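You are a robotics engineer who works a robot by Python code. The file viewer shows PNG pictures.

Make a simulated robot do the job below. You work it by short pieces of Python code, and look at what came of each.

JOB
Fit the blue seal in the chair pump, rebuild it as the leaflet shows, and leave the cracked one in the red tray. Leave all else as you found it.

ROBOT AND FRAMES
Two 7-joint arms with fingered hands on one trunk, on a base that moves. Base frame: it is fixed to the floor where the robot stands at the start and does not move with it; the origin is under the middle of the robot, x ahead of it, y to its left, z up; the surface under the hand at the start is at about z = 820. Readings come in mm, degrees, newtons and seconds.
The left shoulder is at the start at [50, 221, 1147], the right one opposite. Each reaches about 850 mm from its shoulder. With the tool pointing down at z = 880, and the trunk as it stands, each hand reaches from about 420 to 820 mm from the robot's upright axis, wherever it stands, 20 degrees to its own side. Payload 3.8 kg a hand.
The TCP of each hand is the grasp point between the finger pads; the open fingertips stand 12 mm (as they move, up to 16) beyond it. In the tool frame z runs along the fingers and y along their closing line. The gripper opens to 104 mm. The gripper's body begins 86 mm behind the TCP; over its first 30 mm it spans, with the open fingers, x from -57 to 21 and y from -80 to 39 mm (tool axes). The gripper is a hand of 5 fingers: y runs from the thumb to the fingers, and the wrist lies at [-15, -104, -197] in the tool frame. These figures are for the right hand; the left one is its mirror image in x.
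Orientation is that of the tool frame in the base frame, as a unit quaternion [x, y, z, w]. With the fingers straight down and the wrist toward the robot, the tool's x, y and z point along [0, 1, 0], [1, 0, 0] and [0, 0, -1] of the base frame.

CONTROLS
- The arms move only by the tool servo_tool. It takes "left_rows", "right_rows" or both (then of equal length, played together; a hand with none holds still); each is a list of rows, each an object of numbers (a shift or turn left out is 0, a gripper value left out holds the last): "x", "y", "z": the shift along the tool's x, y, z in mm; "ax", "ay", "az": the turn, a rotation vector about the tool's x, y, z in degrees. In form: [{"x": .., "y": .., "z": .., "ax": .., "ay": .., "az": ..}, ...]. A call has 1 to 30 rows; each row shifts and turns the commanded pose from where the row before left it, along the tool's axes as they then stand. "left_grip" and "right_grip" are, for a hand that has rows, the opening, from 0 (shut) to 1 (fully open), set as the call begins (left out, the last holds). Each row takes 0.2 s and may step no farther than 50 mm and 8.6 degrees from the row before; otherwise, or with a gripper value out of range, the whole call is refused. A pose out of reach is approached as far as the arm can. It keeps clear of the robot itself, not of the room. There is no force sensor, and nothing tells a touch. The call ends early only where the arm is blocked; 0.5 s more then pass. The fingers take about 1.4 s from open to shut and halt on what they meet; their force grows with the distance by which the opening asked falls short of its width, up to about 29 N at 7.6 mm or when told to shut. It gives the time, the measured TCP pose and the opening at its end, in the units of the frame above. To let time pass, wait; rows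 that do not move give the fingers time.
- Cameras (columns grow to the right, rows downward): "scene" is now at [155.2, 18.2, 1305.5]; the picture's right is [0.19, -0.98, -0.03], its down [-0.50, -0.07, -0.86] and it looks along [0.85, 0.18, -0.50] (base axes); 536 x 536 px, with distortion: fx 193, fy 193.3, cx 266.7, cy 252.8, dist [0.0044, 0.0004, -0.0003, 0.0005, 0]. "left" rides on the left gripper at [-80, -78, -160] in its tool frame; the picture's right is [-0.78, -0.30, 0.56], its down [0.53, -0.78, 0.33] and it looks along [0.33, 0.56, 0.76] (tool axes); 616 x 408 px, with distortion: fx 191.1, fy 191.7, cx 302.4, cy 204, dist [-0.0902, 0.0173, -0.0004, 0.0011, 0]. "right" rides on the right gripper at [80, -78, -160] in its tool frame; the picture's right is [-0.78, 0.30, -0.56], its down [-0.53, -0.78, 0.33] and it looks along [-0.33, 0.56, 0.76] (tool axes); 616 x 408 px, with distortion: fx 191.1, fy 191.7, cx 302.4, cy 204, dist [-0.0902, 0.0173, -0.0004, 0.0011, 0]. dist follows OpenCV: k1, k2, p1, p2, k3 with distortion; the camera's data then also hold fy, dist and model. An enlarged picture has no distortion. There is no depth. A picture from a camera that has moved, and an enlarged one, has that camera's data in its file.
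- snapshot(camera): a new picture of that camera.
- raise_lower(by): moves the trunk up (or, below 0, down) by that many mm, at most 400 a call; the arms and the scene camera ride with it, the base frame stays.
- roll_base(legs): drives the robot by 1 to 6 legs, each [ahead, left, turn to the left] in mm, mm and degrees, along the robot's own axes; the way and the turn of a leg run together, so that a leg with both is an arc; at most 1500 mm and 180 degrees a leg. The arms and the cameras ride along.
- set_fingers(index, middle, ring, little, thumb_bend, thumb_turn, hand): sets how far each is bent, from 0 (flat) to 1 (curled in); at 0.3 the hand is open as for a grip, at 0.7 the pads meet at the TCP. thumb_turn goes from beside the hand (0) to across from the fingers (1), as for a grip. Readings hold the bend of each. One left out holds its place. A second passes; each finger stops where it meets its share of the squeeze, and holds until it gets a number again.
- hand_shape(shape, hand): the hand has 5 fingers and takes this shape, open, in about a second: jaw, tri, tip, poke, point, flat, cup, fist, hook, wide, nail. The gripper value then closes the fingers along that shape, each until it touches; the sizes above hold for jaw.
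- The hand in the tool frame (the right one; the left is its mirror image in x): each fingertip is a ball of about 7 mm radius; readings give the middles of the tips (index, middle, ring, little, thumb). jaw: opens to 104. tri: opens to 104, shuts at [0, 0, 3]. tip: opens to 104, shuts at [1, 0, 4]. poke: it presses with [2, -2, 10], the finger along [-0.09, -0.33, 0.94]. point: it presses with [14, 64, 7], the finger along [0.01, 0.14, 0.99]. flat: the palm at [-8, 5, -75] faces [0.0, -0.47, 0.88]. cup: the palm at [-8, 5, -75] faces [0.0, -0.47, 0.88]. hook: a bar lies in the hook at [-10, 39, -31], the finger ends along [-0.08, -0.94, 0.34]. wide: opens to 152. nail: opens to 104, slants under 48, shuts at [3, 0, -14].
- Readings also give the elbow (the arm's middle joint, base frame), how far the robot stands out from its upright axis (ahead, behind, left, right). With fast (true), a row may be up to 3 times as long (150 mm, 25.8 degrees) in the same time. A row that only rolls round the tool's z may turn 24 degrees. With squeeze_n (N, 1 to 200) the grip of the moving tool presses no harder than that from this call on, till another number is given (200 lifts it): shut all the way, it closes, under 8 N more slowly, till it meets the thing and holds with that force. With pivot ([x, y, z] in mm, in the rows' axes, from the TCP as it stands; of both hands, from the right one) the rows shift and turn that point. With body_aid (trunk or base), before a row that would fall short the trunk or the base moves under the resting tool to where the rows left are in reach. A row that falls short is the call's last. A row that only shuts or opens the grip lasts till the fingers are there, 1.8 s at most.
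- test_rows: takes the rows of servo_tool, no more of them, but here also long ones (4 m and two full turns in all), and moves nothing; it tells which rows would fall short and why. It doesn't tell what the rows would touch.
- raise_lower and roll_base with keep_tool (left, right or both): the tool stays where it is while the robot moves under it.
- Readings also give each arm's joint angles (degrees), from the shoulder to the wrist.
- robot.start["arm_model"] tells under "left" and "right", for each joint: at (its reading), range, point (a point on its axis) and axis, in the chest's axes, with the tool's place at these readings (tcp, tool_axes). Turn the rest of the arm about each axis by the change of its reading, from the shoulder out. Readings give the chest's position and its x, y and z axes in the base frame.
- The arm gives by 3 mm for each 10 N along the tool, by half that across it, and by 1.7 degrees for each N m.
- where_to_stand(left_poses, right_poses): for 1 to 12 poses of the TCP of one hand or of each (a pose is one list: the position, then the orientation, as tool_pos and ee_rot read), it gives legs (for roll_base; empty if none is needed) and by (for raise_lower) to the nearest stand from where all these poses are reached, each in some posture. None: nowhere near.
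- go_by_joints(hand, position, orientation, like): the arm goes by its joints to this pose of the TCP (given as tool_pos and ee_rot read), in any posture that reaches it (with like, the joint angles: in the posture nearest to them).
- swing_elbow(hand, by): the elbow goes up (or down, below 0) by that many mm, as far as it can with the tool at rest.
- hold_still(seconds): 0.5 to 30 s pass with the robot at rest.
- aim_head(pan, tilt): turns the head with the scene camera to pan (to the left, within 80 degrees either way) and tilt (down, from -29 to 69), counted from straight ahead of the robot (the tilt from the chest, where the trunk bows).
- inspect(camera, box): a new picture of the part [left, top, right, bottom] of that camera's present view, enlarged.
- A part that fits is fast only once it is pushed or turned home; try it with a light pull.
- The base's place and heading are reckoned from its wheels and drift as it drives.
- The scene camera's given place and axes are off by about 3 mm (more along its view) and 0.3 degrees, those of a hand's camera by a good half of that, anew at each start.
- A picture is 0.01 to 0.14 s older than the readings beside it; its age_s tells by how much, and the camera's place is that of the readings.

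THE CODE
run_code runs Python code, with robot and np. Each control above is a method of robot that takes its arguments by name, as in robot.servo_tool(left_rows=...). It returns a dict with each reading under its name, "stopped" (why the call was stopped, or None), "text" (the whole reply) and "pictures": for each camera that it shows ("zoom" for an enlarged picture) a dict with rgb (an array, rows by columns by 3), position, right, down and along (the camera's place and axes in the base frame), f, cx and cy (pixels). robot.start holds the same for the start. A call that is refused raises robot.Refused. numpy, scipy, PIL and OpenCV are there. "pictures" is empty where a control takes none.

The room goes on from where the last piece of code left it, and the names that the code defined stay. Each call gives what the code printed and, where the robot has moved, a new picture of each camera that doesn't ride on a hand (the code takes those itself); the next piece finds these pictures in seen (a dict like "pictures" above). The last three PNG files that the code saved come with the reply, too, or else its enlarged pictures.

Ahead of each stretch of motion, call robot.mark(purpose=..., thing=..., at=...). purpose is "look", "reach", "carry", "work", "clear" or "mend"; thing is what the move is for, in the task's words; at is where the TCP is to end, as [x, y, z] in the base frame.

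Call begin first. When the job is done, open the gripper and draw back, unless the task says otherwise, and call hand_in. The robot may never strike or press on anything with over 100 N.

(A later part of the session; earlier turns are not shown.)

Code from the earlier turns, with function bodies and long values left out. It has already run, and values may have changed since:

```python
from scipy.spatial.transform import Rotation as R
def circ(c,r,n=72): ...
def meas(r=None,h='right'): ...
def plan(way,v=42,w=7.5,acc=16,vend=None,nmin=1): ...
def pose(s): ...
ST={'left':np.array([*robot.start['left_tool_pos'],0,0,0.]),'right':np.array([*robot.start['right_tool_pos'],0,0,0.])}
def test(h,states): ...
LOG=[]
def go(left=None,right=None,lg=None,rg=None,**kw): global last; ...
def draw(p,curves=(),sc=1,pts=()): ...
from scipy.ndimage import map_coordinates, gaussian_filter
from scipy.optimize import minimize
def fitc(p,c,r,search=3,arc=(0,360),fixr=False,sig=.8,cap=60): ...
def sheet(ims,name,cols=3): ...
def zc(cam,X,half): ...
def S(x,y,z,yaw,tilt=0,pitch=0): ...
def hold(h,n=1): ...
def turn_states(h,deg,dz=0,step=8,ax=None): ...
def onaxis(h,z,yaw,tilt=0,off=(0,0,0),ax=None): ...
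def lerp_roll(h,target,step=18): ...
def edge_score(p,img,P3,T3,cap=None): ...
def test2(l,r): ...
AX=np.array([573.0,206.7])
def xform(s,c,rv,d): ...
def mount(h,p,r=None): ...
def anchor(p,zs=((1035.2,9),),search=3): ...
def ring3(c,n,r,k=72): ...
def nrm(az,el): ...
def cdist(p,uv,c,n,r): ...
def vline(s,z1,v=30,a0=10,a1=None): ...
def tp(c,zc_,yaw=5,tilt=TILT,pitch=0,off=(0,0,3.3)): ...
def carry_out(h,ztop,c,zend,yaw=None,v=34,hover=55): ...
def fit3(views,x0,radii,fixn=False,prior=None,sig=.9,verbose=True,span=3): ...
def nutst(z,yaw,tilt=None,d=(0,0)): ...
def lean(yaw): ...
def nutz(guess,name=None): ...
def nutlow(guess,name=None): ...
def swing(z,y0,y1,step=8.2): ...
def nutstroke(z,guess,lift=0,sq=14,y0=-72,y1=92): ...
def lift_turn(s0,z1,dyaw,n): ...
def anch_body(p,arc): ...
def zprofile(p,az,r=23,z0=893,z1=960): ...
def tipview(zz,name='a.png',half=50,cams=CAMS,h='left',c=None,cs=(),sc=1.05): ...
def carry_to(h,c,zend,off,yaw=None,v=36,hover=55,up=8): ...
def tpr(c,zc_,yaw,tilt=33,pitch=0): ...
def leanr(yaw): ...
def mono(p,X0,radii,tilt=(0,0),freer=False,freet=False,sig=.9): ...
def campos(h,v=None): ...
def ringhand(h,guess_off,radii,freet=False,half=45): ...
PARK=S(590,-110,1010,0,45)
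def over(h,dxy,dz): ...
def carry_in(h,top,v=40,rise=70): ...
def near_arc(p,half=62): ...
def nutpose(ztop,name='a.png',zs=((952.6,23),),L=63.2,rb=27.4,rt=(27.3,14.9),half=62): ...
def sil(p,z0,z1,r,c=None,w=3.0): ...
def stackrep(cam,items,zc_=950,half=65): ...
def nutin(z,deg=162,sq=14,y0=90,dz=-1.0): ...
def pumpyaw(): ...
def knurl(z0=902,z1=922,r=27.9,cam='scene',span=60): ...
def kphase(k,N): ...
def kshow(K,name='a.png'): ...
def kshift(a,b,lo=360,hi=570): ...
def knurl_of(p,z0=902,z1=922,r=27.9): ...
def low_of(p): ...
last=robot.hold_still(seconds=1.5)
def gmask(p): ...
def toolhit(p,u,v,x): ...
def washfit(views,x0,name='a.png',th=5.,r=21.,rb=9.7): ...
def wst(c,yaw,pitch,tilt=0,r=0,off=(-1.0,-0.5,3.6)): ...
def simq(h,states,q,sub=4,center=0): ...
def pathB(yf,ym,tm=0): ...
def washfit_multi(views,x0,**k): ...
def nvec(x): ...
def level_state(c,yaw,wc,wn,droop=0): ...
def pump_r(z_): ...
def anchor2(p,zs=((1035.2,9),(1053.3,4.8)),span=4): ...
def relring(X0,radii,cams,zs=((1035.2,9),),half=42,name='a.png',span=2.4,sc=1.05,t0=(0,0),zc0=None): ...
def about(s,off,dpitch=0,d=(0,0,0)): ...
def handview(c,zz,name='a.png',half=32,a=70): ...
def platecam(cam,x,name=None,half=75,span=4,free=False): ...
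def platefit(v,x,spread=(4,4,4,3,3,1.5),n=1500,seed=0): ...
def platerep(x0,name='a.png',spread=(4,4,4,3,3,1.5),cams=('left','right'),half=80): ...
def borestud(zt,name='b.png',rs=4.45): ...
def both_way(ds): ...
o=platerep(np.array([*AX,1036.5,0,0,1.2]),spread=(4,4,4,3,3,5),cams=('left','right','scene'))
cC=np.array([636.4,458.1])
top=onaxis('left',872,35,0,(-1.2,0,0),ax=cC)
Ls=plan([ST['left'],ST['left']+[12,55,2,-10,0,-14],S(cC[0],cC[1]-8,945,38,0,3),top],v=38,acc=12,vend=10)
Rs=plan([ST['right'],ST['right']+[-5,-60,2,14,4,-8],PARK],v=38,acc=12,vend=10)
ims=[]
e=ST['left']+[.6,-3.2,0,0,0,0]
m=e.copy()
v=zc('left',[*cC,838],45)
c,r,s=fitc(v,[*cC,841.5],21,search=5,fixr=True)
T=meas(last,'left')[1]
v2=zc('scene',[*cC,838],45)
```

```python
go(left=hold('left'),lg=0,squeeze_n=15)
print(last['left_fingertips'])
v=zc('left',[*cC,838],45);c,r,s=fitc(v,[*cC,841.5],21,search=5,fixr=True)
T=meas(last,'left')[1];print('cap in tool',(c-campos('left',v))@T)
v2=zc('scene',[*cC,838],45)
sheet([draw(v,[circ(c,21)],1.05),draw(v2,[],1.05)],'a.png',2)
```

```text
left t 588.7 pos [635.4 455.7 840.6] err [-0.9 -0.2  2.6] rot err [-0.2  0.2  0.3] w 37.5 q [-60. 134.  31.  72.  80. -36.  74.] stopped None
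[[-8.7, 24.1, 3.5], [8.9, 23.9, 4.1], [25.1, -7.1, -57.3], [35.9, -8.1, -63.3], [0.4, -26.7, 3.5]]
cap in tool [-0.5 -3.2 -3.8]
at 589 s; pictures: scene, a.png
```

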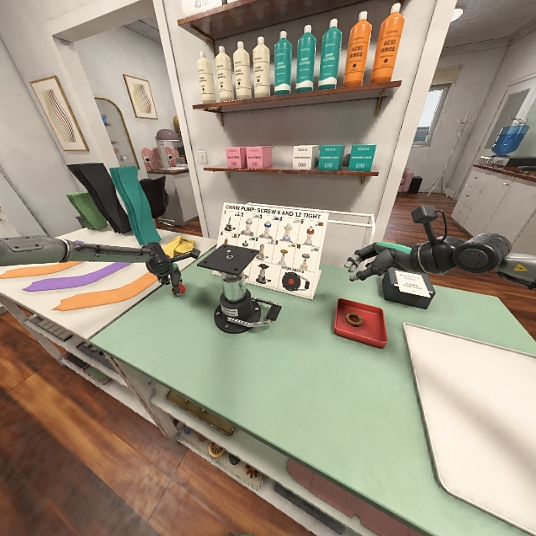

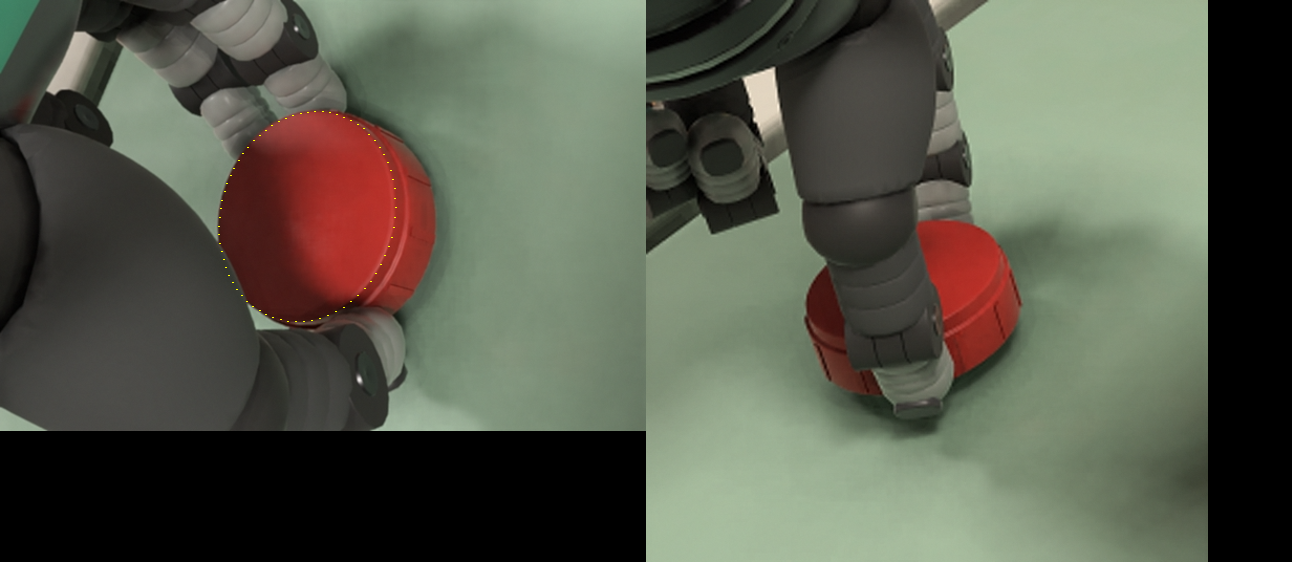

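```python
for l in LOG[:45]:
    if 30<l['left_gripper_width']<50: print(l['t'],l['left_tool_pos'],l['left_gripper_width'],np.array(l['left_fingertips'])[[0,1,4]].tolist())
Xm,tcp=ringhand('left',[-2.3,-2.3,3.8],[21.],freet=True)
print((Xm-tcp)@T)
```

```text
8.5 [572.9, 204.7, 1054.1] 30.6 [[-9.1, 21.7, 4.5], [9.7, 24.0, 3.6], [-1.0, -26.3, 2.4]]
21.3 [575.8, 204.7, 1055.5] 34.2 [[-9.2, 23.7, 3.9], [8.6, 25.4, 4.1], [-0.7, -25.9, 2.9]]
24.9 [576.1, 206.2, 1057.5] 31.4 [[-9.2, 21.7, 4.5], [8.6, 24.0, 3.8], [0.7, -27.4, 3.0]]
31.0 [577.0, 204.2, 1057.8] 35.9 [[-9.5, 24.9, 3.9], [9.6, 23.4, 3.8], [-0.3, -25.9, 3.5]]
34.4 [574.9, 205.1, 1060.2] 34.3 [[-10.2, 24.0, 4.1], [9.6, 23.4, 3.8], [0.8, -27.3, 3.2]]
41.5 [576.4, 204.7, 1057.2] 36.3 [[-9.0, 27.2, 4.6], [8.4, 26.0, 4.4], [-0.2, -25.5, 3.0]]
44.9 [574.0, 205.4, 1059.9] 32.9 [[-9.8, 23.5, 4.3], [10.5, 23.4, 4.5], [1.8, -27.5, 3.3]]
50.7 [577.1, 208.1, 1059.5] 38.2 [[-8.9, 28.6, 3.6], [7.5, 28.0, 4.5], [0.5, -24.7, 3.1]]
54.2 [576.2, 205.7, 1061.8] 34.3 [[-8.2, 24.4, 3.6], [8.6, 23.6, 4.5], [2.3, -26.2, 2.5]]
60.2 [575.9, 207.1, 1058.8] 38.9 [[-9.5, 27.4, 4.1], [8.8, 27.6, 2.5], [-0.5, -24.1, 3.4]]
63.6 [575.0, 205.7, 1065.4] 36.2 [[-9.2, 24.8, 3.0], [8.2, 24.8, 2.8], [0.5, -26.1, 3.0]]
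67.7 [634.7, 454.4, 841.6] 36.8 [[-7.6, 25.7, 4.2], [9.4, 27.1, 4.0], [-0.1, -23.6, 2.7]]
68.3 [635.3, 454.0, 837.9] 36.8 [[-7.6, 25.7, 4.2], [9.4, 27.1, 4.0], [-0.1, -23.6, 2.7]]
camTCP [635.5 455.6 839.2] cmd err [-0.8 -0.3  1.2] ring [633.7 455.2 842.6] ring-TCP [-1.8 -0.3  3.4] tilt [-0.2 -0.3]
[ 0.8 -1.7 -3.4]
at 589 s; pictures: 1875_zoom.png
```

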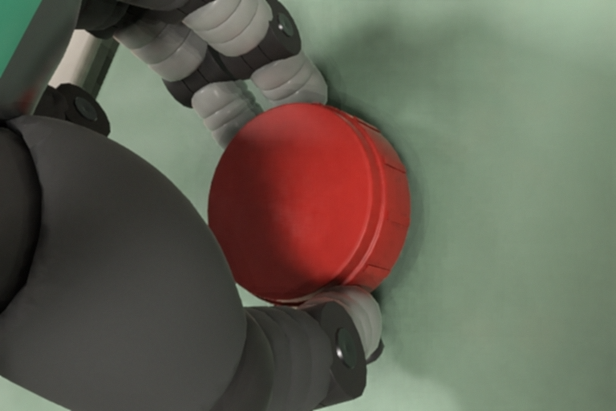

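```python
offC=np.array([0.2,-2.2,0])
top=onaxis('left',1081.5,48,0,offC)
s0=ST['left'].copy()
way=[s0,s0+[0,0,60,0,0,0],S(622,405,1020,38),S(592,285,1096,44),onaxis('left',1096,48,0,offC),top]
Ls=plan(way,v=38,acc=11,vend=8)
print(len(Ls),test('left',Ls))
robot.mark(purpose='carry',thing='red cap',at=list(top[:3]))
go(left=Ls)
ims=[]
for cam in ('left','scene','right'):
    v=zc(cam,[*AX,1065],48);ims.append(draw(v,[circ([*AX,1053.3],4.6),circ([*AX,1035.5],9.6)],1.05))
sheet(ims,'a.png',3)
Xm,tcp=ringhand('left',[-1.8,-1,3.4],[21.],freet=True)
```

```text
16 every row is in reach
left t 592.2 pos [ 576.   206.4 1081.9] err [ 1.4 -1.8  0.4] rot err [ 0.4 -0.  -0.1] w 34.6 q [-42. 146.  60.  93.  85. -90.  98.] stopped None
camTCP [ 575.8  206.8 1082.3] cmd err [ 1.1 -1.4  0.8] ring [ 574.3  206.5 1085.5] ring-TCP [-1.5 -0.4  3.2] tilt [1.7 1.7]
at 592 s; pictures: scene, a.png
```

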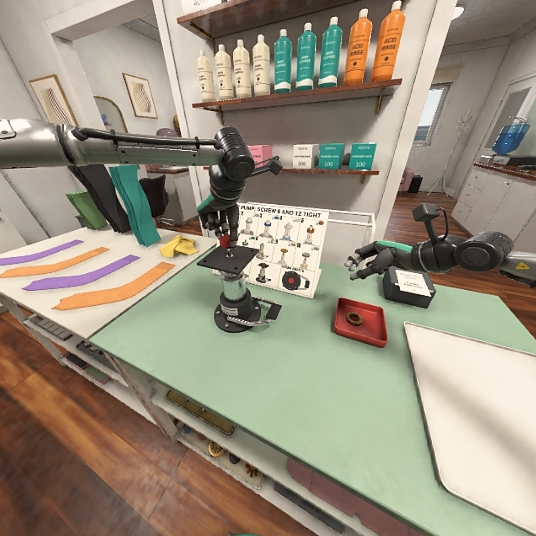

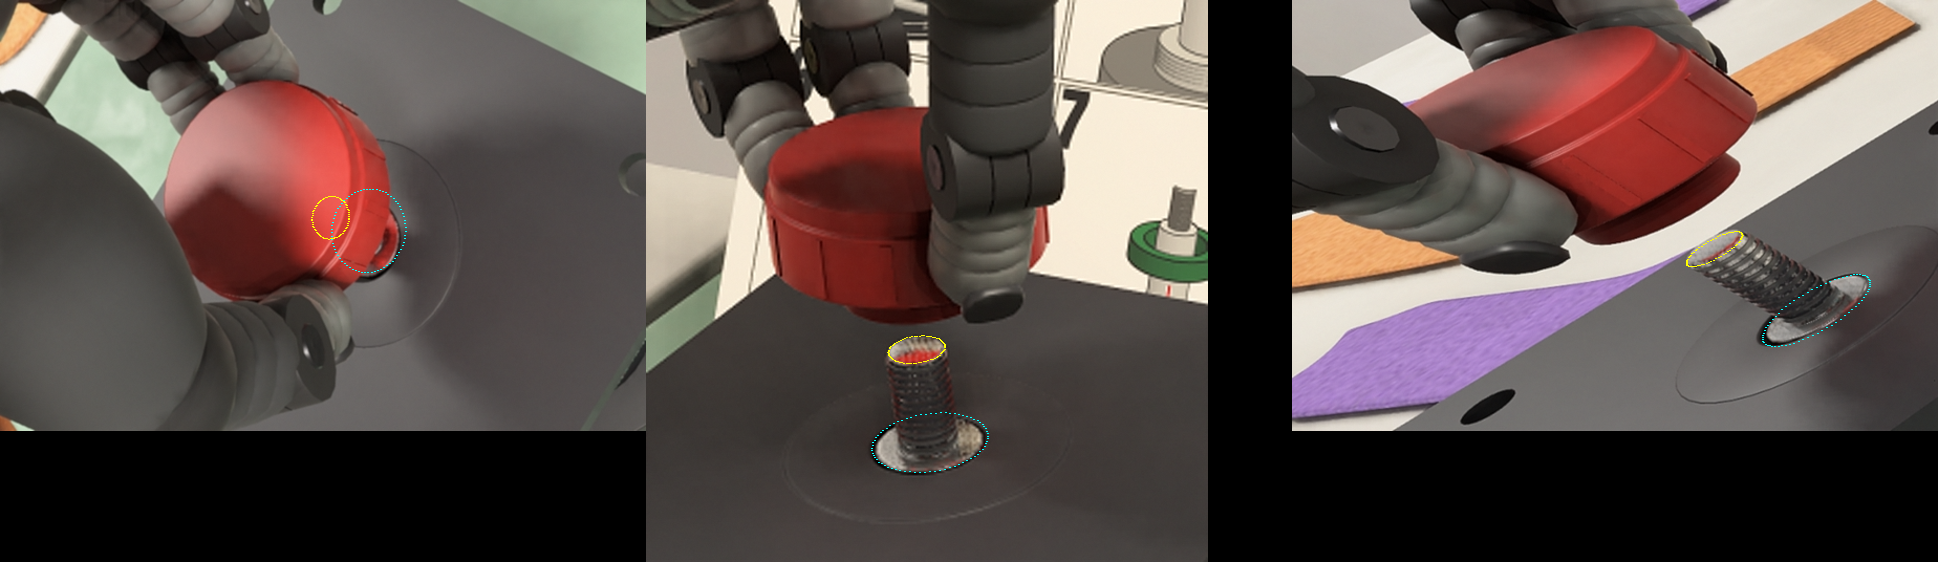

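```python
def capfit(X0,zs=((1035.5,9.6),(1053.3,4.6)),cams=('scene','right'),shape_=(21,22.6,-15.8,15,-23.8),frees=True,name='a.png',half=42,zc0=None,withleft=True):
    vs=[]
    for c in cams:
        v=zc(c,[*AX,zc0 or (X0[2]+1035)/2],half);v,d=anchor2(v,zs);vs.append(v)
    if withleft:
        v=zc('left',[*AX,1060],55);x=o['left'].copy();x[:3]=[*AX,1035.7]
        vv=dict(v);z_,_=platefit(v,x,(4,4,.01,.01,.01,4));vv['position']=v['position']-(z_[:3]-x[:3]);vs.append(vv);print('left anchor',z_[:3]-x[:3],'plate yaw',z_[5]-12.9)
    imgs=[gaussian_filter(np.sqrt(v['rgb'].astype(float))*16,(.9,.9,0)) for v in vs]
    t=np.linspace(0,2*np.pi,120,endpoint=False);U=np.c_[np.cos(t),np.sin(t),0*t];Tg=np.c_[-np.sin(t),np.cos(t),0*t]
    def curves(y,v):
        M=R.from_rotvec(np.radians([y[3],y[4],0])).as_matrix();sh=np.array(shape_)+(y[5:10] if frees else 0)
        w=y[:3]-v['position'];w/=np.linalg.norm(w);near=(U@w<-.25*np.linalg.norm(w[:2]))
        out=[(y[:3]+(sh[0]*U)@M.T,Tg@M.T),(y[:3]+(sh[1]*U+[0,0,sh[2]])[near]@M.T,(Tg@M.T)[near])]
        if w[2]>-.6: out.append((y[:3]+(sh[3]*U+[0,0,sh[4]])[near]@M.T,(Tg@M.T)[near]))
        return out
    def sc(y): return -sum(np.mean(edge_score(v,im,P,G)) for v,im in zip(vs,imgs) for P,G in curves(y,v))
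    from scipy.optimize import differential_evolution
    y0=np.r_[X0,0,0,np.zeros(5)];sp=np.r_[3,3,3,3.5,3.5,.3,.5,1.5,1.5,.3]
    r=differential_evolution(sc,list(zip(y0-sp,y0+sp)),maxiter=45,popsize=8,seed=0,polish=False,tol=1e-4)
    r=minimize(sc,r.x,method='Powell',options=dict(xtol=.01,ftol=1e-5,direc=np.eye(10)*.2));y=r.x
    M=R.from_rotvec(np.radians([y[3],y[4],0])).as_matrix();bot=y[:3]+M@[0,0,-23.8]
    sheet([draw(v,[P for P,G in curves(y,v)]+[circ([*AX,z_],r_) for z_,r_ in zs],1.05) for v in vs],name,3)
    print('top',y[:3].round(2),'off',(y[:2]-AX).round(2),'bottom off',(bot[:2]-AX).round(2),'tilt',y[3:5].round(1),'shape',(np.array(shape_)+(y[5:10] if frees else 0)).round(2));return y
y=capfit(np.array([573.5,206.7,1084.]))
```

```text
left anchor [-2.3  0.3 -1. ] plate yaw -11.07824942635666
top [ 576.5  205.9 1086.8] off [ 3.5 -0.8] bottom off [ 2.9 -0.2] tilt [1.4 1.5] shape [ 20.9  21.7 -15.9  11.7 -23.9]
at 592 s; pictures: a.png
```

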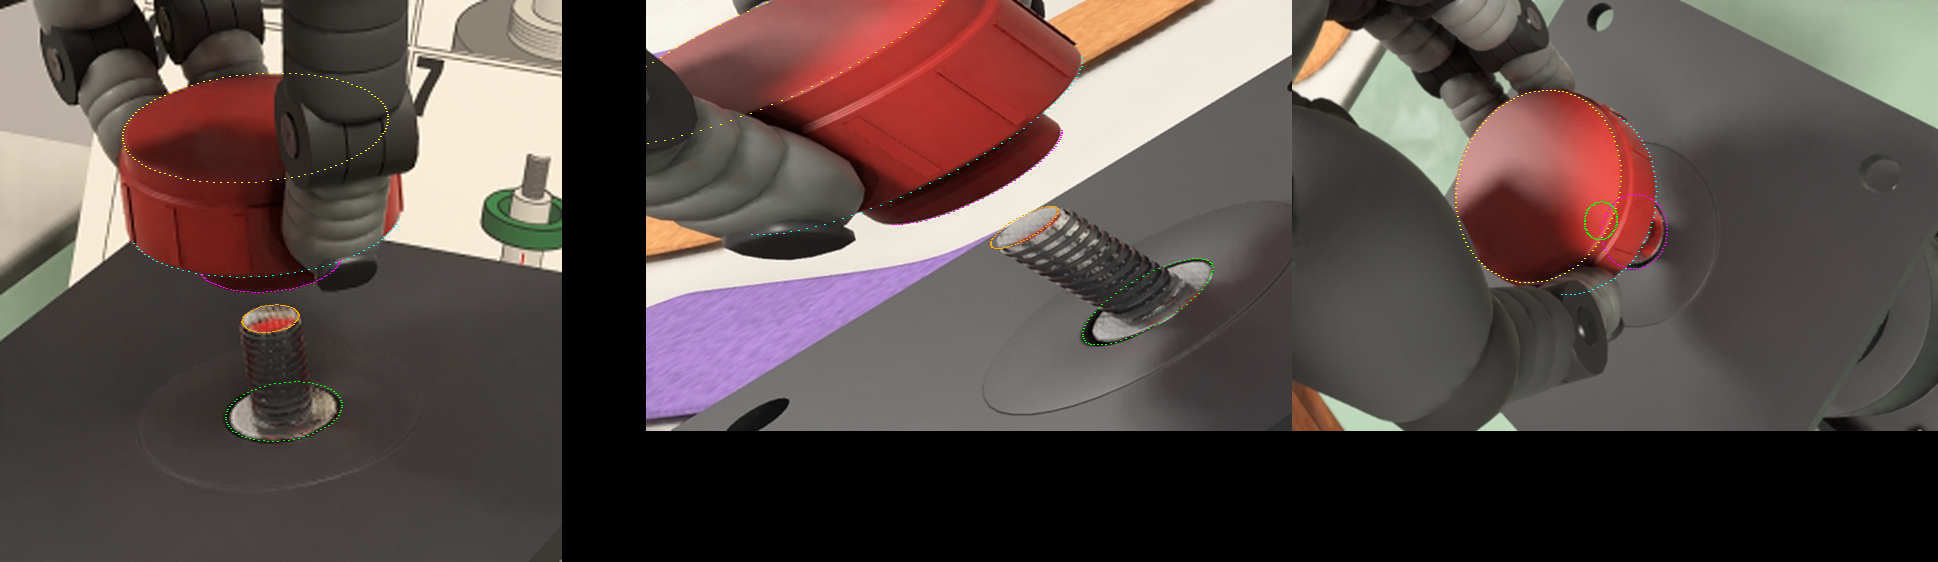

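```python
e=xform(ST['left'],y[:3],np.array([-1.3,-1.4,-2.0]),np.array([-3.4,.8,-7.3]))
Ls=[ST['left']+(e-ST['left'])*f for f in (.3,.7,1)]
print(e,test('left',Ls+[e+[0,0,-16,0,0,0]]))
go(left=Ls)
y=capfit(np.array([573.2,206.7,1079.5]),shape_=(20.9,21.7,-15.9,11.7,-23.9),frees=False)
```

```text
[ 571.4  208.9 1074.1   46.    -1.9   -0. ] every row is in reach
left t 593.3 pos [ 572.6  207.4 1076.2] err [ 1.2 -1.5  2.1] rot err [0.1 0.1 0.2] w 34.6 q [-42. 143.  60.  96.  83. -87.  99.] stopped None
left anchor [-2.3 -0.9 -0.2] plate yaw -11.390520311751427
top [ 573.   206.8 1080.1] off [0.1 0.1] bottom off [-0.1  0.1] tilt [0.  0.4] shape [ 20.9  21.7 -15.9  11.7 -23.9]
at 593 s; pictures: scene, a.png
```

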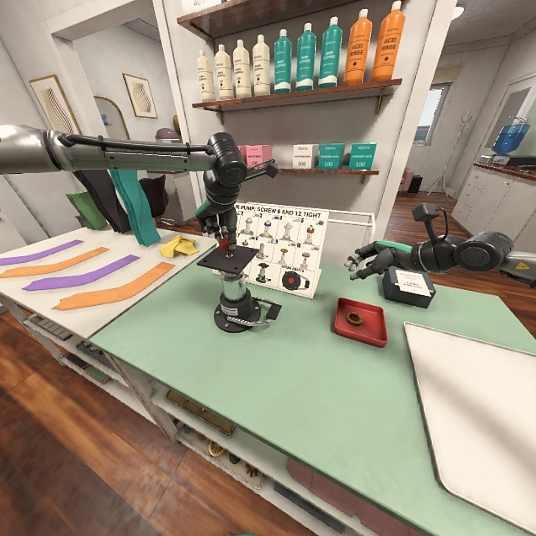

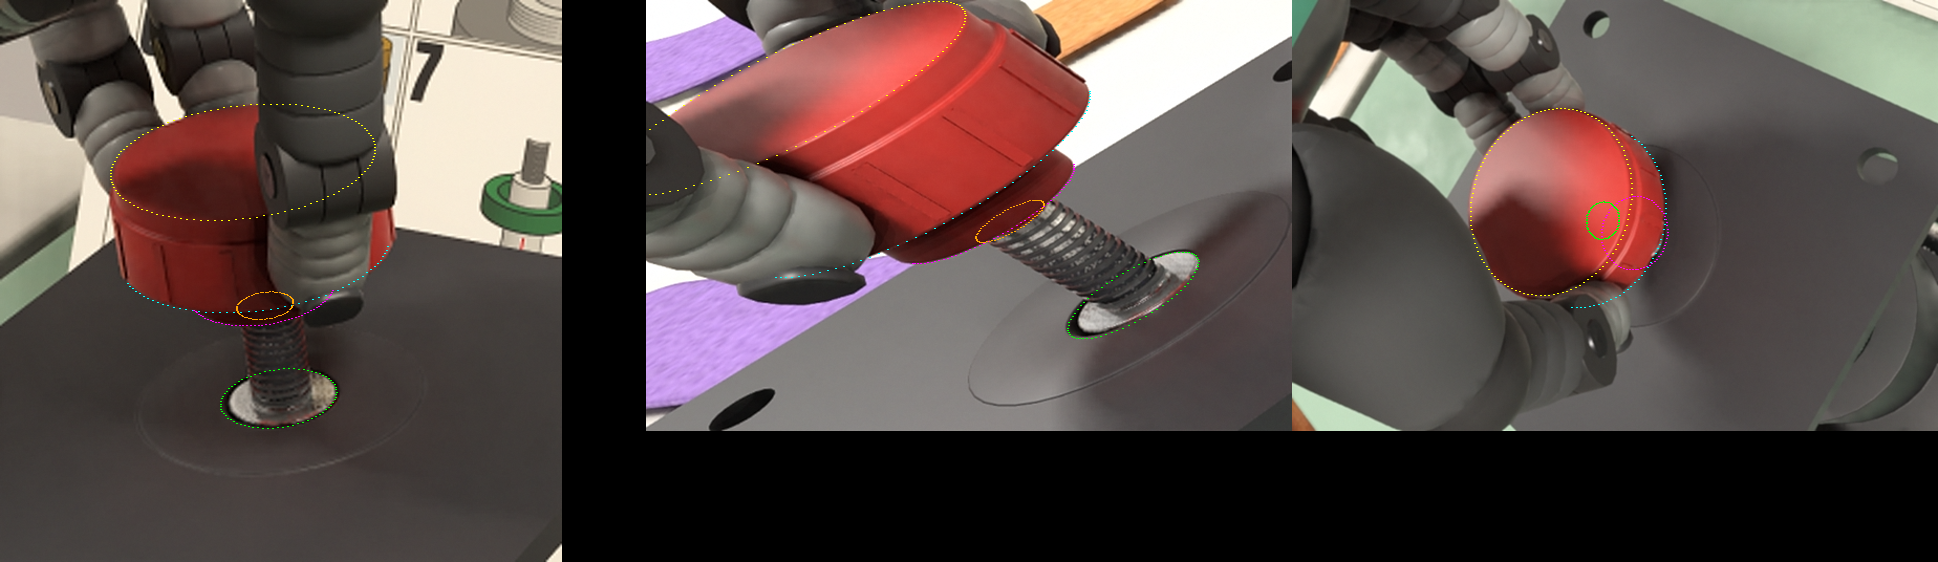

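```python
Ls=[ST['left']+[0,0,-d,0,0,0] for d in (1.5,3.5,6,9,12,14.5,16.5)]
go(left=Ls)
y=capfit(np.array([573.,206.7,1064.5]),zs=((1035.5,22.7),),shape_=(20.9,21.7,-15.9,11.7,-23.9),frees=False)
```

```text
left t 595.0 pos [ 572.3  209.  1060.3] err [0.9 0.1 2.7] rot err [-0.  -0.1  0.3] w 34.6 q [-45. 142.  60.  98.  81. -86. 101.] stopped None
left anchor [-1.2  1.1 -0.2] plate yaw -11.366641856796837
top [ 573.7  206.5 1064.7] off [ 0.7 -0.2] bottom off [ 0.8 -0.4] tilt [-0.4 -0.2] shape [ 20.9  21.7 -15.9  11.7 -23.9]
at 595 s; pictures: scene, a.png
```

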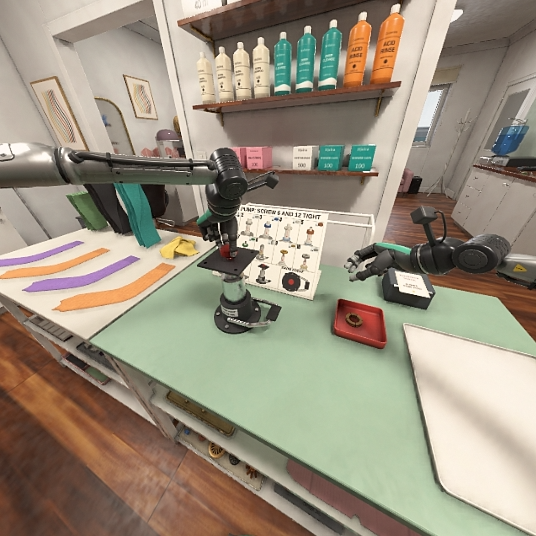

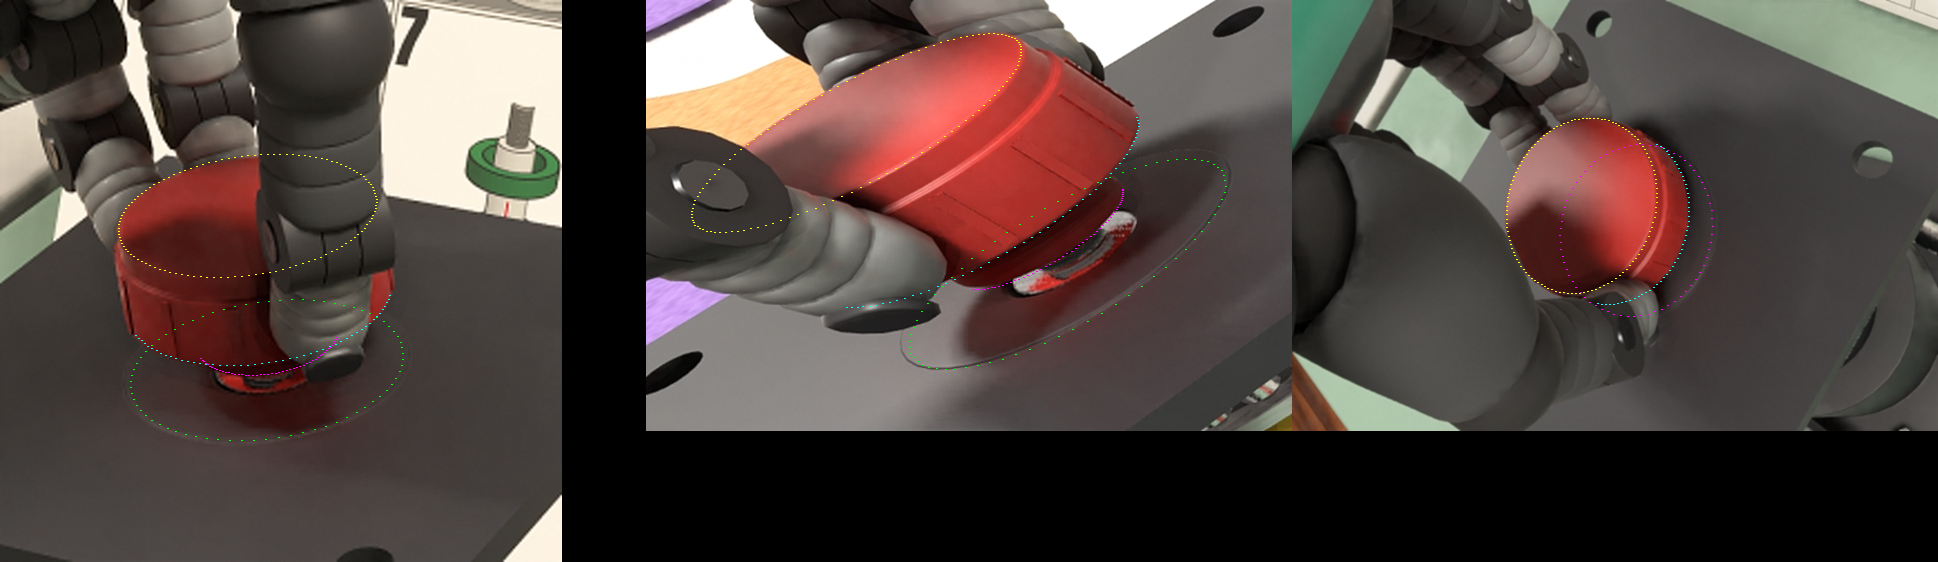

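```python
AXL=np.array([570.5,207.6])
st=turn_states('left',-144,-.6,step=15,ax=AXL)
for i,s in enumerate(st): s[2]-=min(1,(i+1)/2)*1.6
print(test('left',st))
robot.mark(purpose='work',thing='red cap',at=list(st[-1][:3]))
try: go(left=st)
except robot.Refused as ex:
    print('refused',ex)
    st=turn_states('left',-144,-.6,step=8.4,ax=AXL)
    for i,s in enumerate(st): s[2]-=min(1,(i+1)/3)*1.6
    go(left=st)
print(last['left_fingertips'])
CS=(20.9,21.7,-15.9,11.7,-23.9)
y=capfit(np.array([573.,206.7,1063.5]),zs=((1035.6,23.5),),shape_=CS,frees=False)
```

```text
every row is in reach
left t 597.5 pos [ 573.5  205.7 1060.4] err [ 3.  -0.3  5. ] rot err [-0.3 -0.   0.8] w 35.1 q [-62. 142.  73.  57. 142. -89. -78.] stopped None
[[-9.3, 22.8, 3.8], [9.1, 23.1, 3.5], [24.1, -4.6, -64.8], [37.4, -6.2, -70.0], [2.7, -27.1, 3.7]]
left anchor [-0.2  0.3  0.6] plate yaw -11.830111833797506
top [ 573.5  207.1 1063.3] off [0.5 0.4] bottom off [0.5 0.5] tilt [ 0.1 -0. ] shape [ 20.9  21.7 -15.9  11.7 -23.9]
at 597 s; pictures: scene, a.png
```

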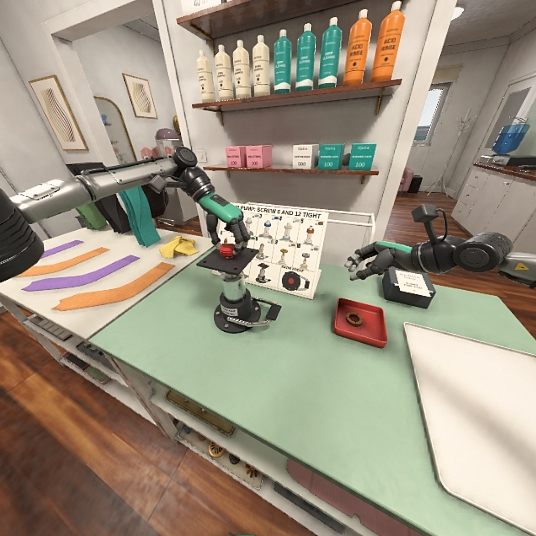

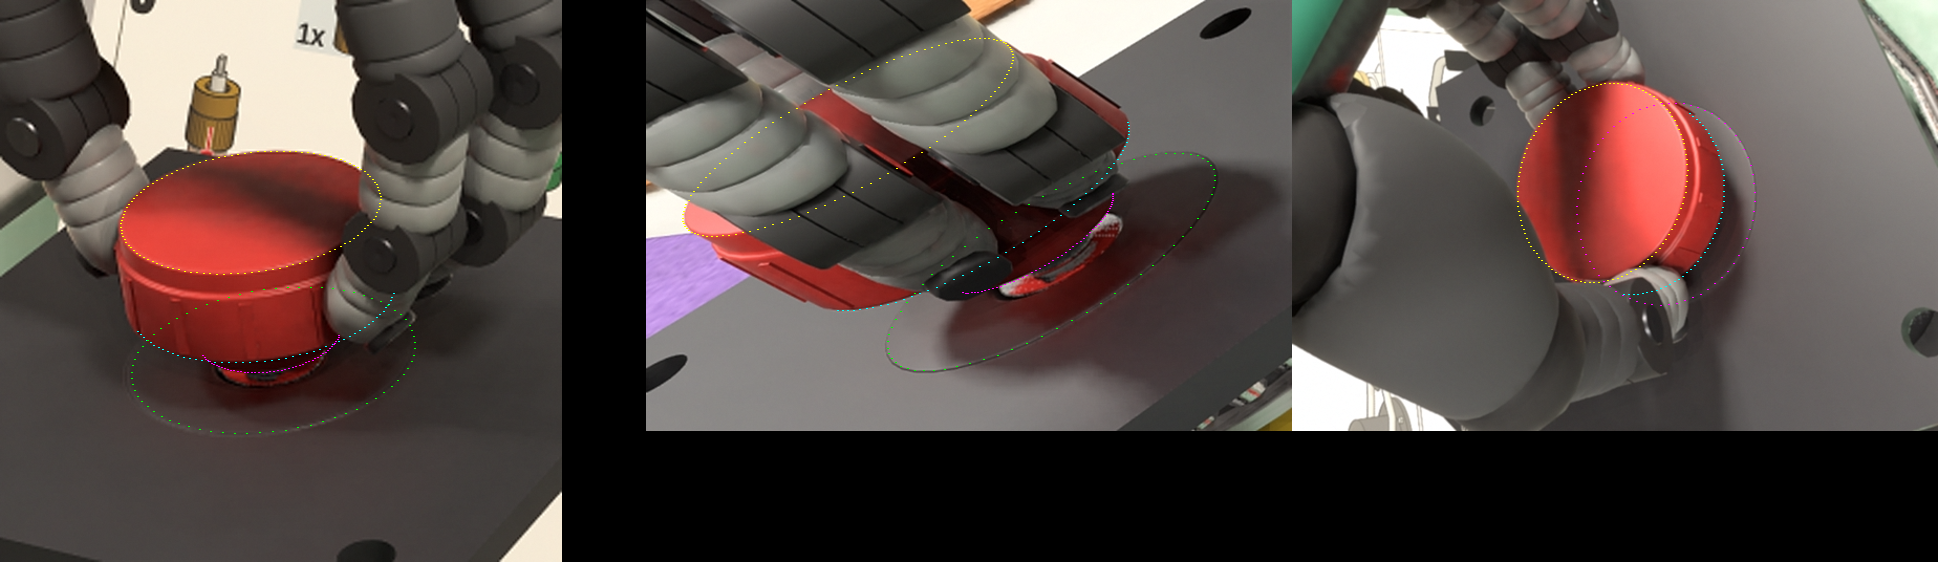

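```python
AXL=np.array([571.3,207.6])
def cw(zz,deg=152,sq=15,push=1.2,y0=52,step=16):
    go(left=hold('left')+lerp_roll('left',onaxis('left',zz,y0,0,(0,-1,0),ax=AXL),step=20),lg=0.58)
    go(left=hold('left'),lg=0,squeeze_n=sq)
    print('  tips',np.array(last['left_fingertips'])[[0,1,4]].tolist())
    st=turn_states('left',-deg,-deg/360*1.5,step=step,ax=AXL)
    for i,s in enumerate(st): s[2]-=min(1,(i+1)/2)*push
    go(left=st)
    print('  tips',np.array(last['left_fingertips'])[[0,1,4]].tolist())
print(test('left',[onaxis('left',1058,52,0,(0,-1,0),ax=AXL),onaxis('left',1057,-24,0,(0,-1,0),ax=AXL),onaxis('left',1056,-100,0,(0,-1,0),ax=AXL)]))
robot.mark(purpose='work',thing='red cap',at=[*AXL,1057])
cw(1058)
y=capfit(np.array([573.,206.7,1062.7]),zs=((1035.6,23.5),),shape_=CS,frees=False)
```

```text
every row is in reach
left t 601.1 pos [ 571.1  208.  1060.4] err [-0.8 -0.4  2.4] rot err [0.  0.  0.4] w 59.8 q [-44. 146.  58.  94.  85. -89. 104.] stopped None
left t 602.6 pos [ 570.8  208.1 1060.2] err [-1.1 -0.3  2.2] rot err [0.  0.1 0.4] w 37.0 q [-44. 147.  58.  94.  85. -89. 104.] stopped None
  tips [[-8.3, 26.5, 3.7], [8.8, 24.5, 3.7], [0.4, -27.0, 3.2]]
left t 605.3 pos [ 574.5  206.7 1058.2] err [3.4 0.1 2. ] rot err [-0.4 -0.8  0.2] w 35.0 q [-62. 141.  74.  59. 141. -88. -81.] stopped None
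  tips [[-8.2, 23.4, 3.2], [9.0, 23.3, 3.7], [0.3, -27.0, 2.8]]
left anchor [ 0.5 -0.1  0.5] plate yaw -11.615610715506461
top [ 573.5  206.8 1062.9] off [0.5 0.1] bottom off [0.5 0.1] tilt [ 0. -0.] shape [ 20.9  21.7 -15.9  11.7 -23.9]
at 605 s; pictures: scene, a.png
```

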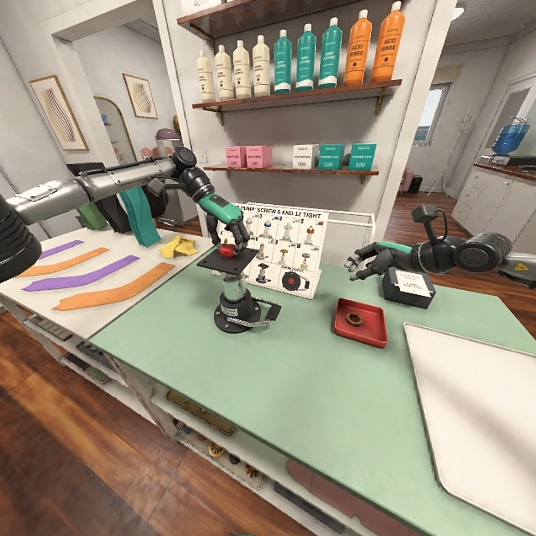

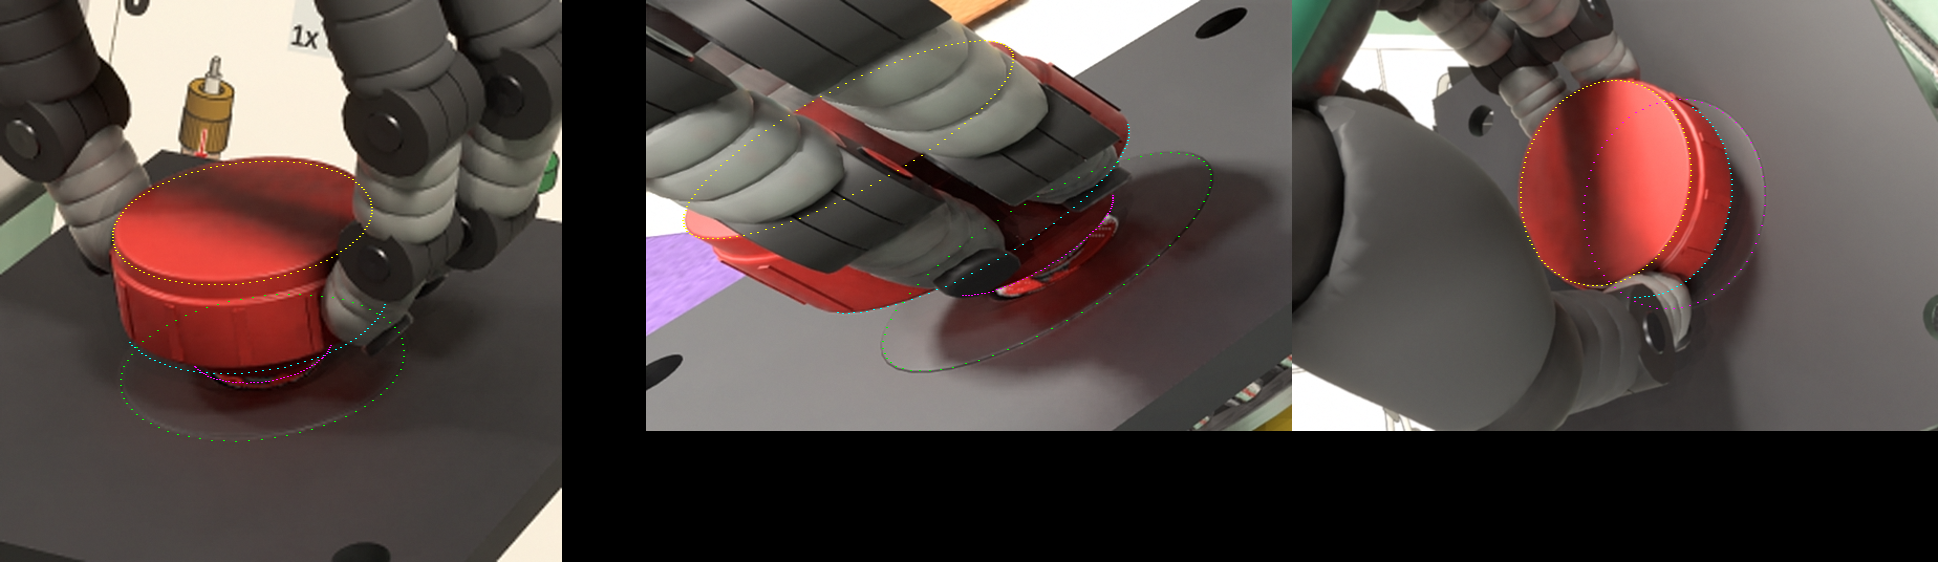

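```python
AXL=np.array([572.0,207.6])
def capm(z): return capfit(np.array([573.3,206.7,z]),zs=((1035.6,23.5),),shape_=CS,frees=False)
cw(1057,deg=148,y0=48,push=.8);y=capm(1062.2)
cw(1056.4,deg=148,y0=48,push=.8);y=capm(1061.6)
```

```text
left t 608.9 pos [ 574.1  207.8 1058.8] err [ 1.4 -0.5  1.8] rot err [0.  0.  0.4] w 59.8 q [-44. 145.  58.  95.  83. -87. 101.] stopped None
left t 610.6 pos [ 574.2  207.7 1058.6] err [ 1.5 -0.6  1.6] rot err [-0.1  0.1  0.2] w 35.1 q [-44. 145.  58.  95.  83. -87. 101.] stopped None
  tips [[-8.9, 23.7, 3.4], [9.3, 23.6, 4.5], [-0.1, -26.5, 3.0]]
left t 613.3 pos [ 574.2  204.7 1056.6] err [ 2.4 -1.9  1. ] rot err [-0.4 -0.1  0.1] w 34.6 q [-63. 142.  75.  58. 140. -89. -80.] stopped None
  tips [[-8.5, 22.5, 3.8], [9.2, 21.5, 3.7], [0.8, -28.3, 3.1]]
left anchor [-0.8  0.   1.2] plate yaw -11.503995684886698
top [ 573.6  206.9 1062.2] off [0.6 0.2] bottom off [0.1 0.4] tilt [0.4 1. ] shape [ 20.9  21.7 -15.9  11.7 -23.9]
left t 616.8 pos [ 572.   207.1 1058.3] err [-0.7 -1.2  1.9] rot err [-0.1 -0.5  0.3] w 60.1 q [-44. 144.  60.  96.  82. -88. 101.] stopped None
left t 618.5 pos [ 572.6  207.4 1058. ] err [-0.1 -0.9  1.6] rot err [-0.1 -0.3  0.3] w 36.4 q [-44. 144.  59.  96.  82. -88. 101.] stopped None
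  tips [[-8.5, 25.6, 3.9], [9.1, 24.2, 3.8], [-0.4, -25.9, 2.2]]
left t 621.2 pos [ 574.   205.3 1055.2] err [ 2.2 -1.3  0.2] rot err [-0.2  0.   0.2] w 35.4 q [-64. 142.  76.  58. 140. -89. -80.] stopped None
  tips [[-9.0, 23.2, 3.5], [8.9, 22.8, 3.4], [0.5, -27.9, 3.0]]
left anchor [ 1.5  0.3 -0. ] plate yaw -11.770295465191392
top [ 573.4  207.1 1062.2] off [0.4 0.3] bottom off [0.1 0.8] tilt [1.1 0.7] shape [ 20.9  21.7 -15.9  11.7 -23.9]
at 621 s; pictures: scene, a.png
```

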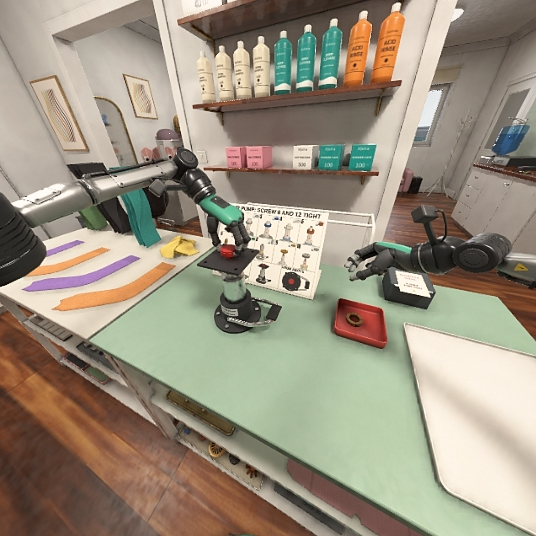

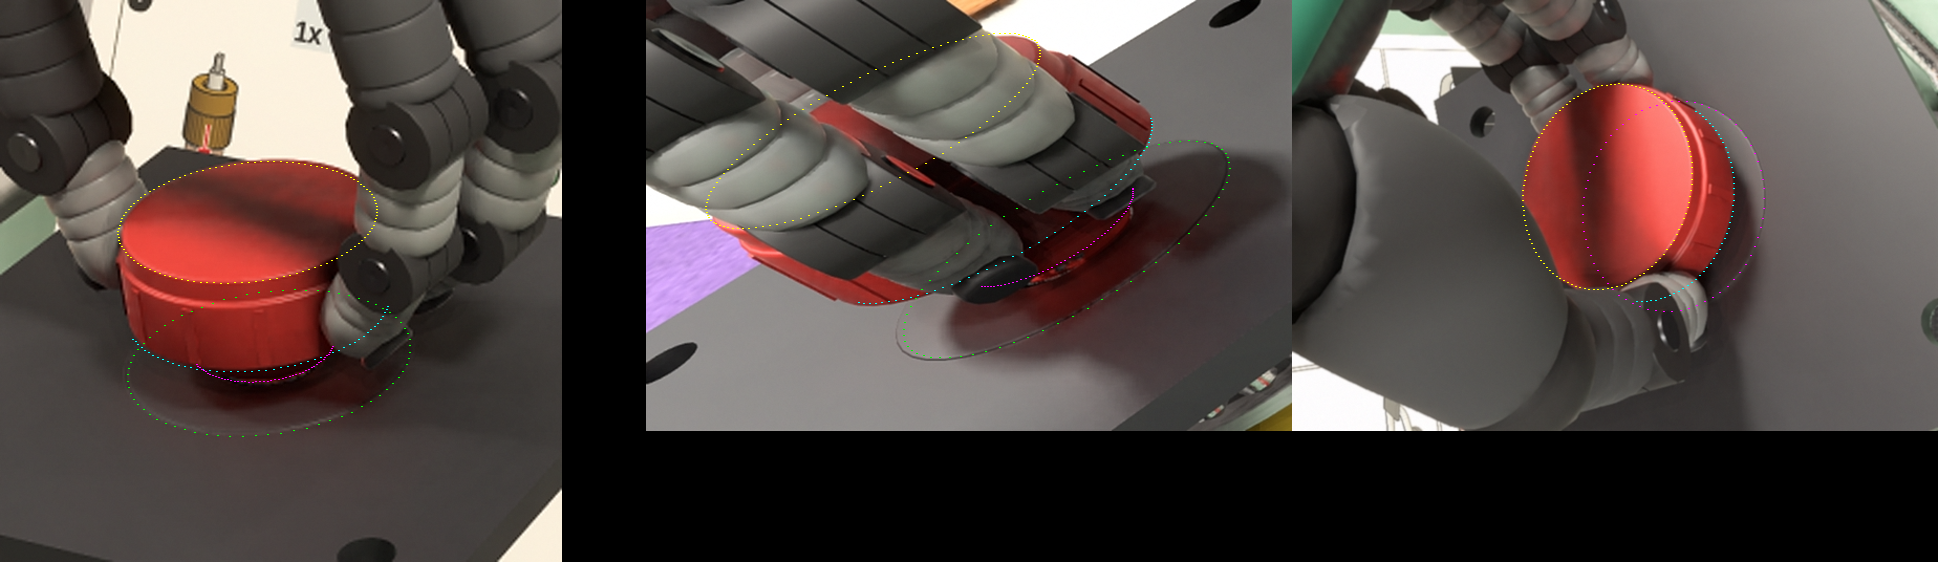

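```python
def caph(g=1061,name=None):
    v=zc('scene',[*AX,1042],75);x=np.array([*AX,1035.6,0,0,1.3])
    z_,_=platefit(v,x,(4,4,.01,.01,.01,6))
    v=dict(v);v['position']=v['position']-(z_[:3]-x[:3])
    c,r,s=fitc(v,[*AX,g],20.9,search=4,fixr=True)
    o_=v['position'];w=c-o_;t=((AX-o_[:2])@w[:2])/(w[:2]@w[:2]);X=o_+t*w
    print('cap top %.2f lateral %.2f plate yaw %.1f'%(X[2],np.linalg.norm(X[:2]-AX),z_[5]-12.9))
    if name: sheet([draw(v,[circ(c,20.9)],1.5)],name,1)
    return X[2]
caph();caph()
cw(1056,deg=148,y0=48,push=.8);caph()
cw(1055.4,deg=148,y0=48,push=.8);caph(name='a.png')
```

```text
cap top 1061.85 lateral 0.17 plate yaw -11.3
cap top 1061.85 lateral 0.16 plate yaw -11.3
left t 624.9 pos [ 573.2  206.  1054.6] err [ 0.5 -2.3 -1.4] rot err [ 0.1 -0.1  0.4] w 58.9 q [-44. 145.  59.  96.  83. -88. 102.] stopped None
left t 626.6 pos [ 573.5  206.1 1054.4] err [ 0.8 -2.2 -1.6] rot err [ 0.1 -0.   0.4] w 36.9 q [-44. 145.  59.  96.  83. -88. 102.] stopped None
  tips [[-8.9, 24.7, 4.7], [9.0, 25.1, 3.9], [-0.6, -25.8, 3.4]]
left t 629.3 pos [ 573.6  205.6 1054.6] err [ 1.8 -1.   0. ] rot err [-0.4 -0.1  0. ] w 35.3 q [-64. 141.  76.  58. 140. -89. -80.] stopped None
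  tips [[-8.4, 23.0, 4.3], [9.3, 24.5, 4.5], [-1.1, -26.3, 3.6]]
cap top 1061.26 lateral 0.31 plate yaw -11.3
left t 632.9 pos [ 573.3  205.4 1055. ] err [ 0.6 -2.9 -0.4] rot err [-0.1  0.   0.3] w 60.2 q [-43. 146.  57.  95.  84. -86. 102.] stopped None
left t 634.8 pos [ 573.8  205.2 1054.8] err [ 1.1 -3.1 -0.6] rot err [0.  0.1 0.1] w 35.5 q [-43. 146.  57.  95.  84. -86. 101.] stopped None
  tips [[-9.2, 23.8, 4.1], [10.0, 24.5, 3.6], [0.5, -26.5, 3.1]]
left t 637.5 pos [ 571.9  206.  1055.2] err [ 0.1 -0.6  1.2] rot err [-0.3 -0.3  0.2] w 34.9 q [-63. 141.  74.  59. 141. -88. -80.] stopped None
  tips [[-9.3, 21.2, 4.3], [9.3, 23.0, 3.8], [-0.9, -26.8, 3.0]]
cap top 1060.62 lateral 0.15 plate yaw -11.3
at 638 s; pictures: scene, a.png
```

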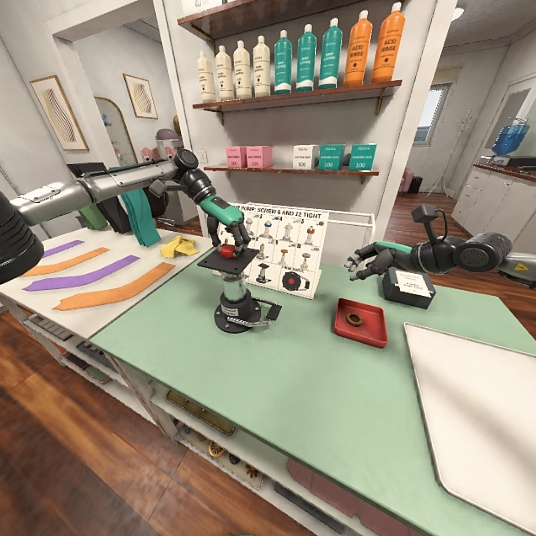

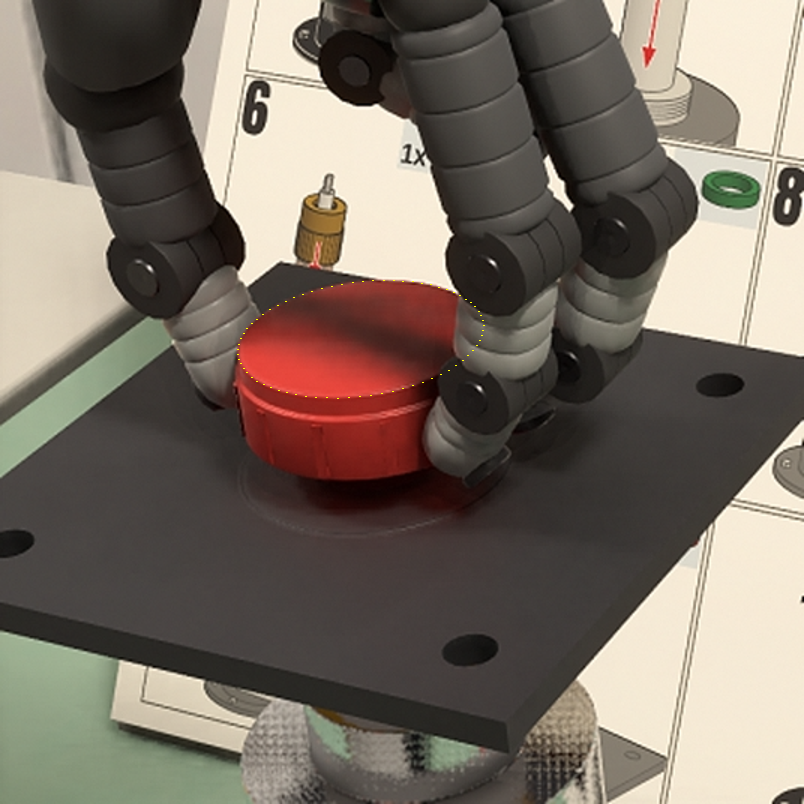

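```python
cw(1055.4,deg=148,y0=48,push=.5);caph(1060,name='a.png');print(pumpyaw())
```

```text
left t 641.2 pos [ 573.9  205.3 1056.2] err [ 1.2 -3.   0.8] rot err [0.  0.  0.3] w 60.1 q [-43. 145.  58.  95.  84. -87. 102.] stopped None
left t 642.7 pos [ 574.4  205.8 1055.2] err [ 1.7 -2.5 -0.2] rot err [0.3 0.  0.3] w 36.8 q [-43. 145.  58.  95.  84. -87. 101.] stopped None
  tips [[-8.5, 25.4, 3.7], [9.2, 26.5, 3.9], [-0.1, -26.4, 2.9]]
left t 645.4 pos [ 572.6  204.1 1053.4] err [ 0.8 -2.5 -0.9] rot err [-0.  -0.3  0.5] w 35.1 q [-64. 141.  75.  59. 140. -88. -80.] stopped None
  tips [[-9.1, 21.7, 3.1], [9.1, 23.5, 3.4], [-0.4, -26.5, 3.1]]
cap top 1060.09 lateral 0.37 plate yaw -11.3
[573.4 207.6 -11.8  62.4]
at 645 s; pictures: scene, a.png
```

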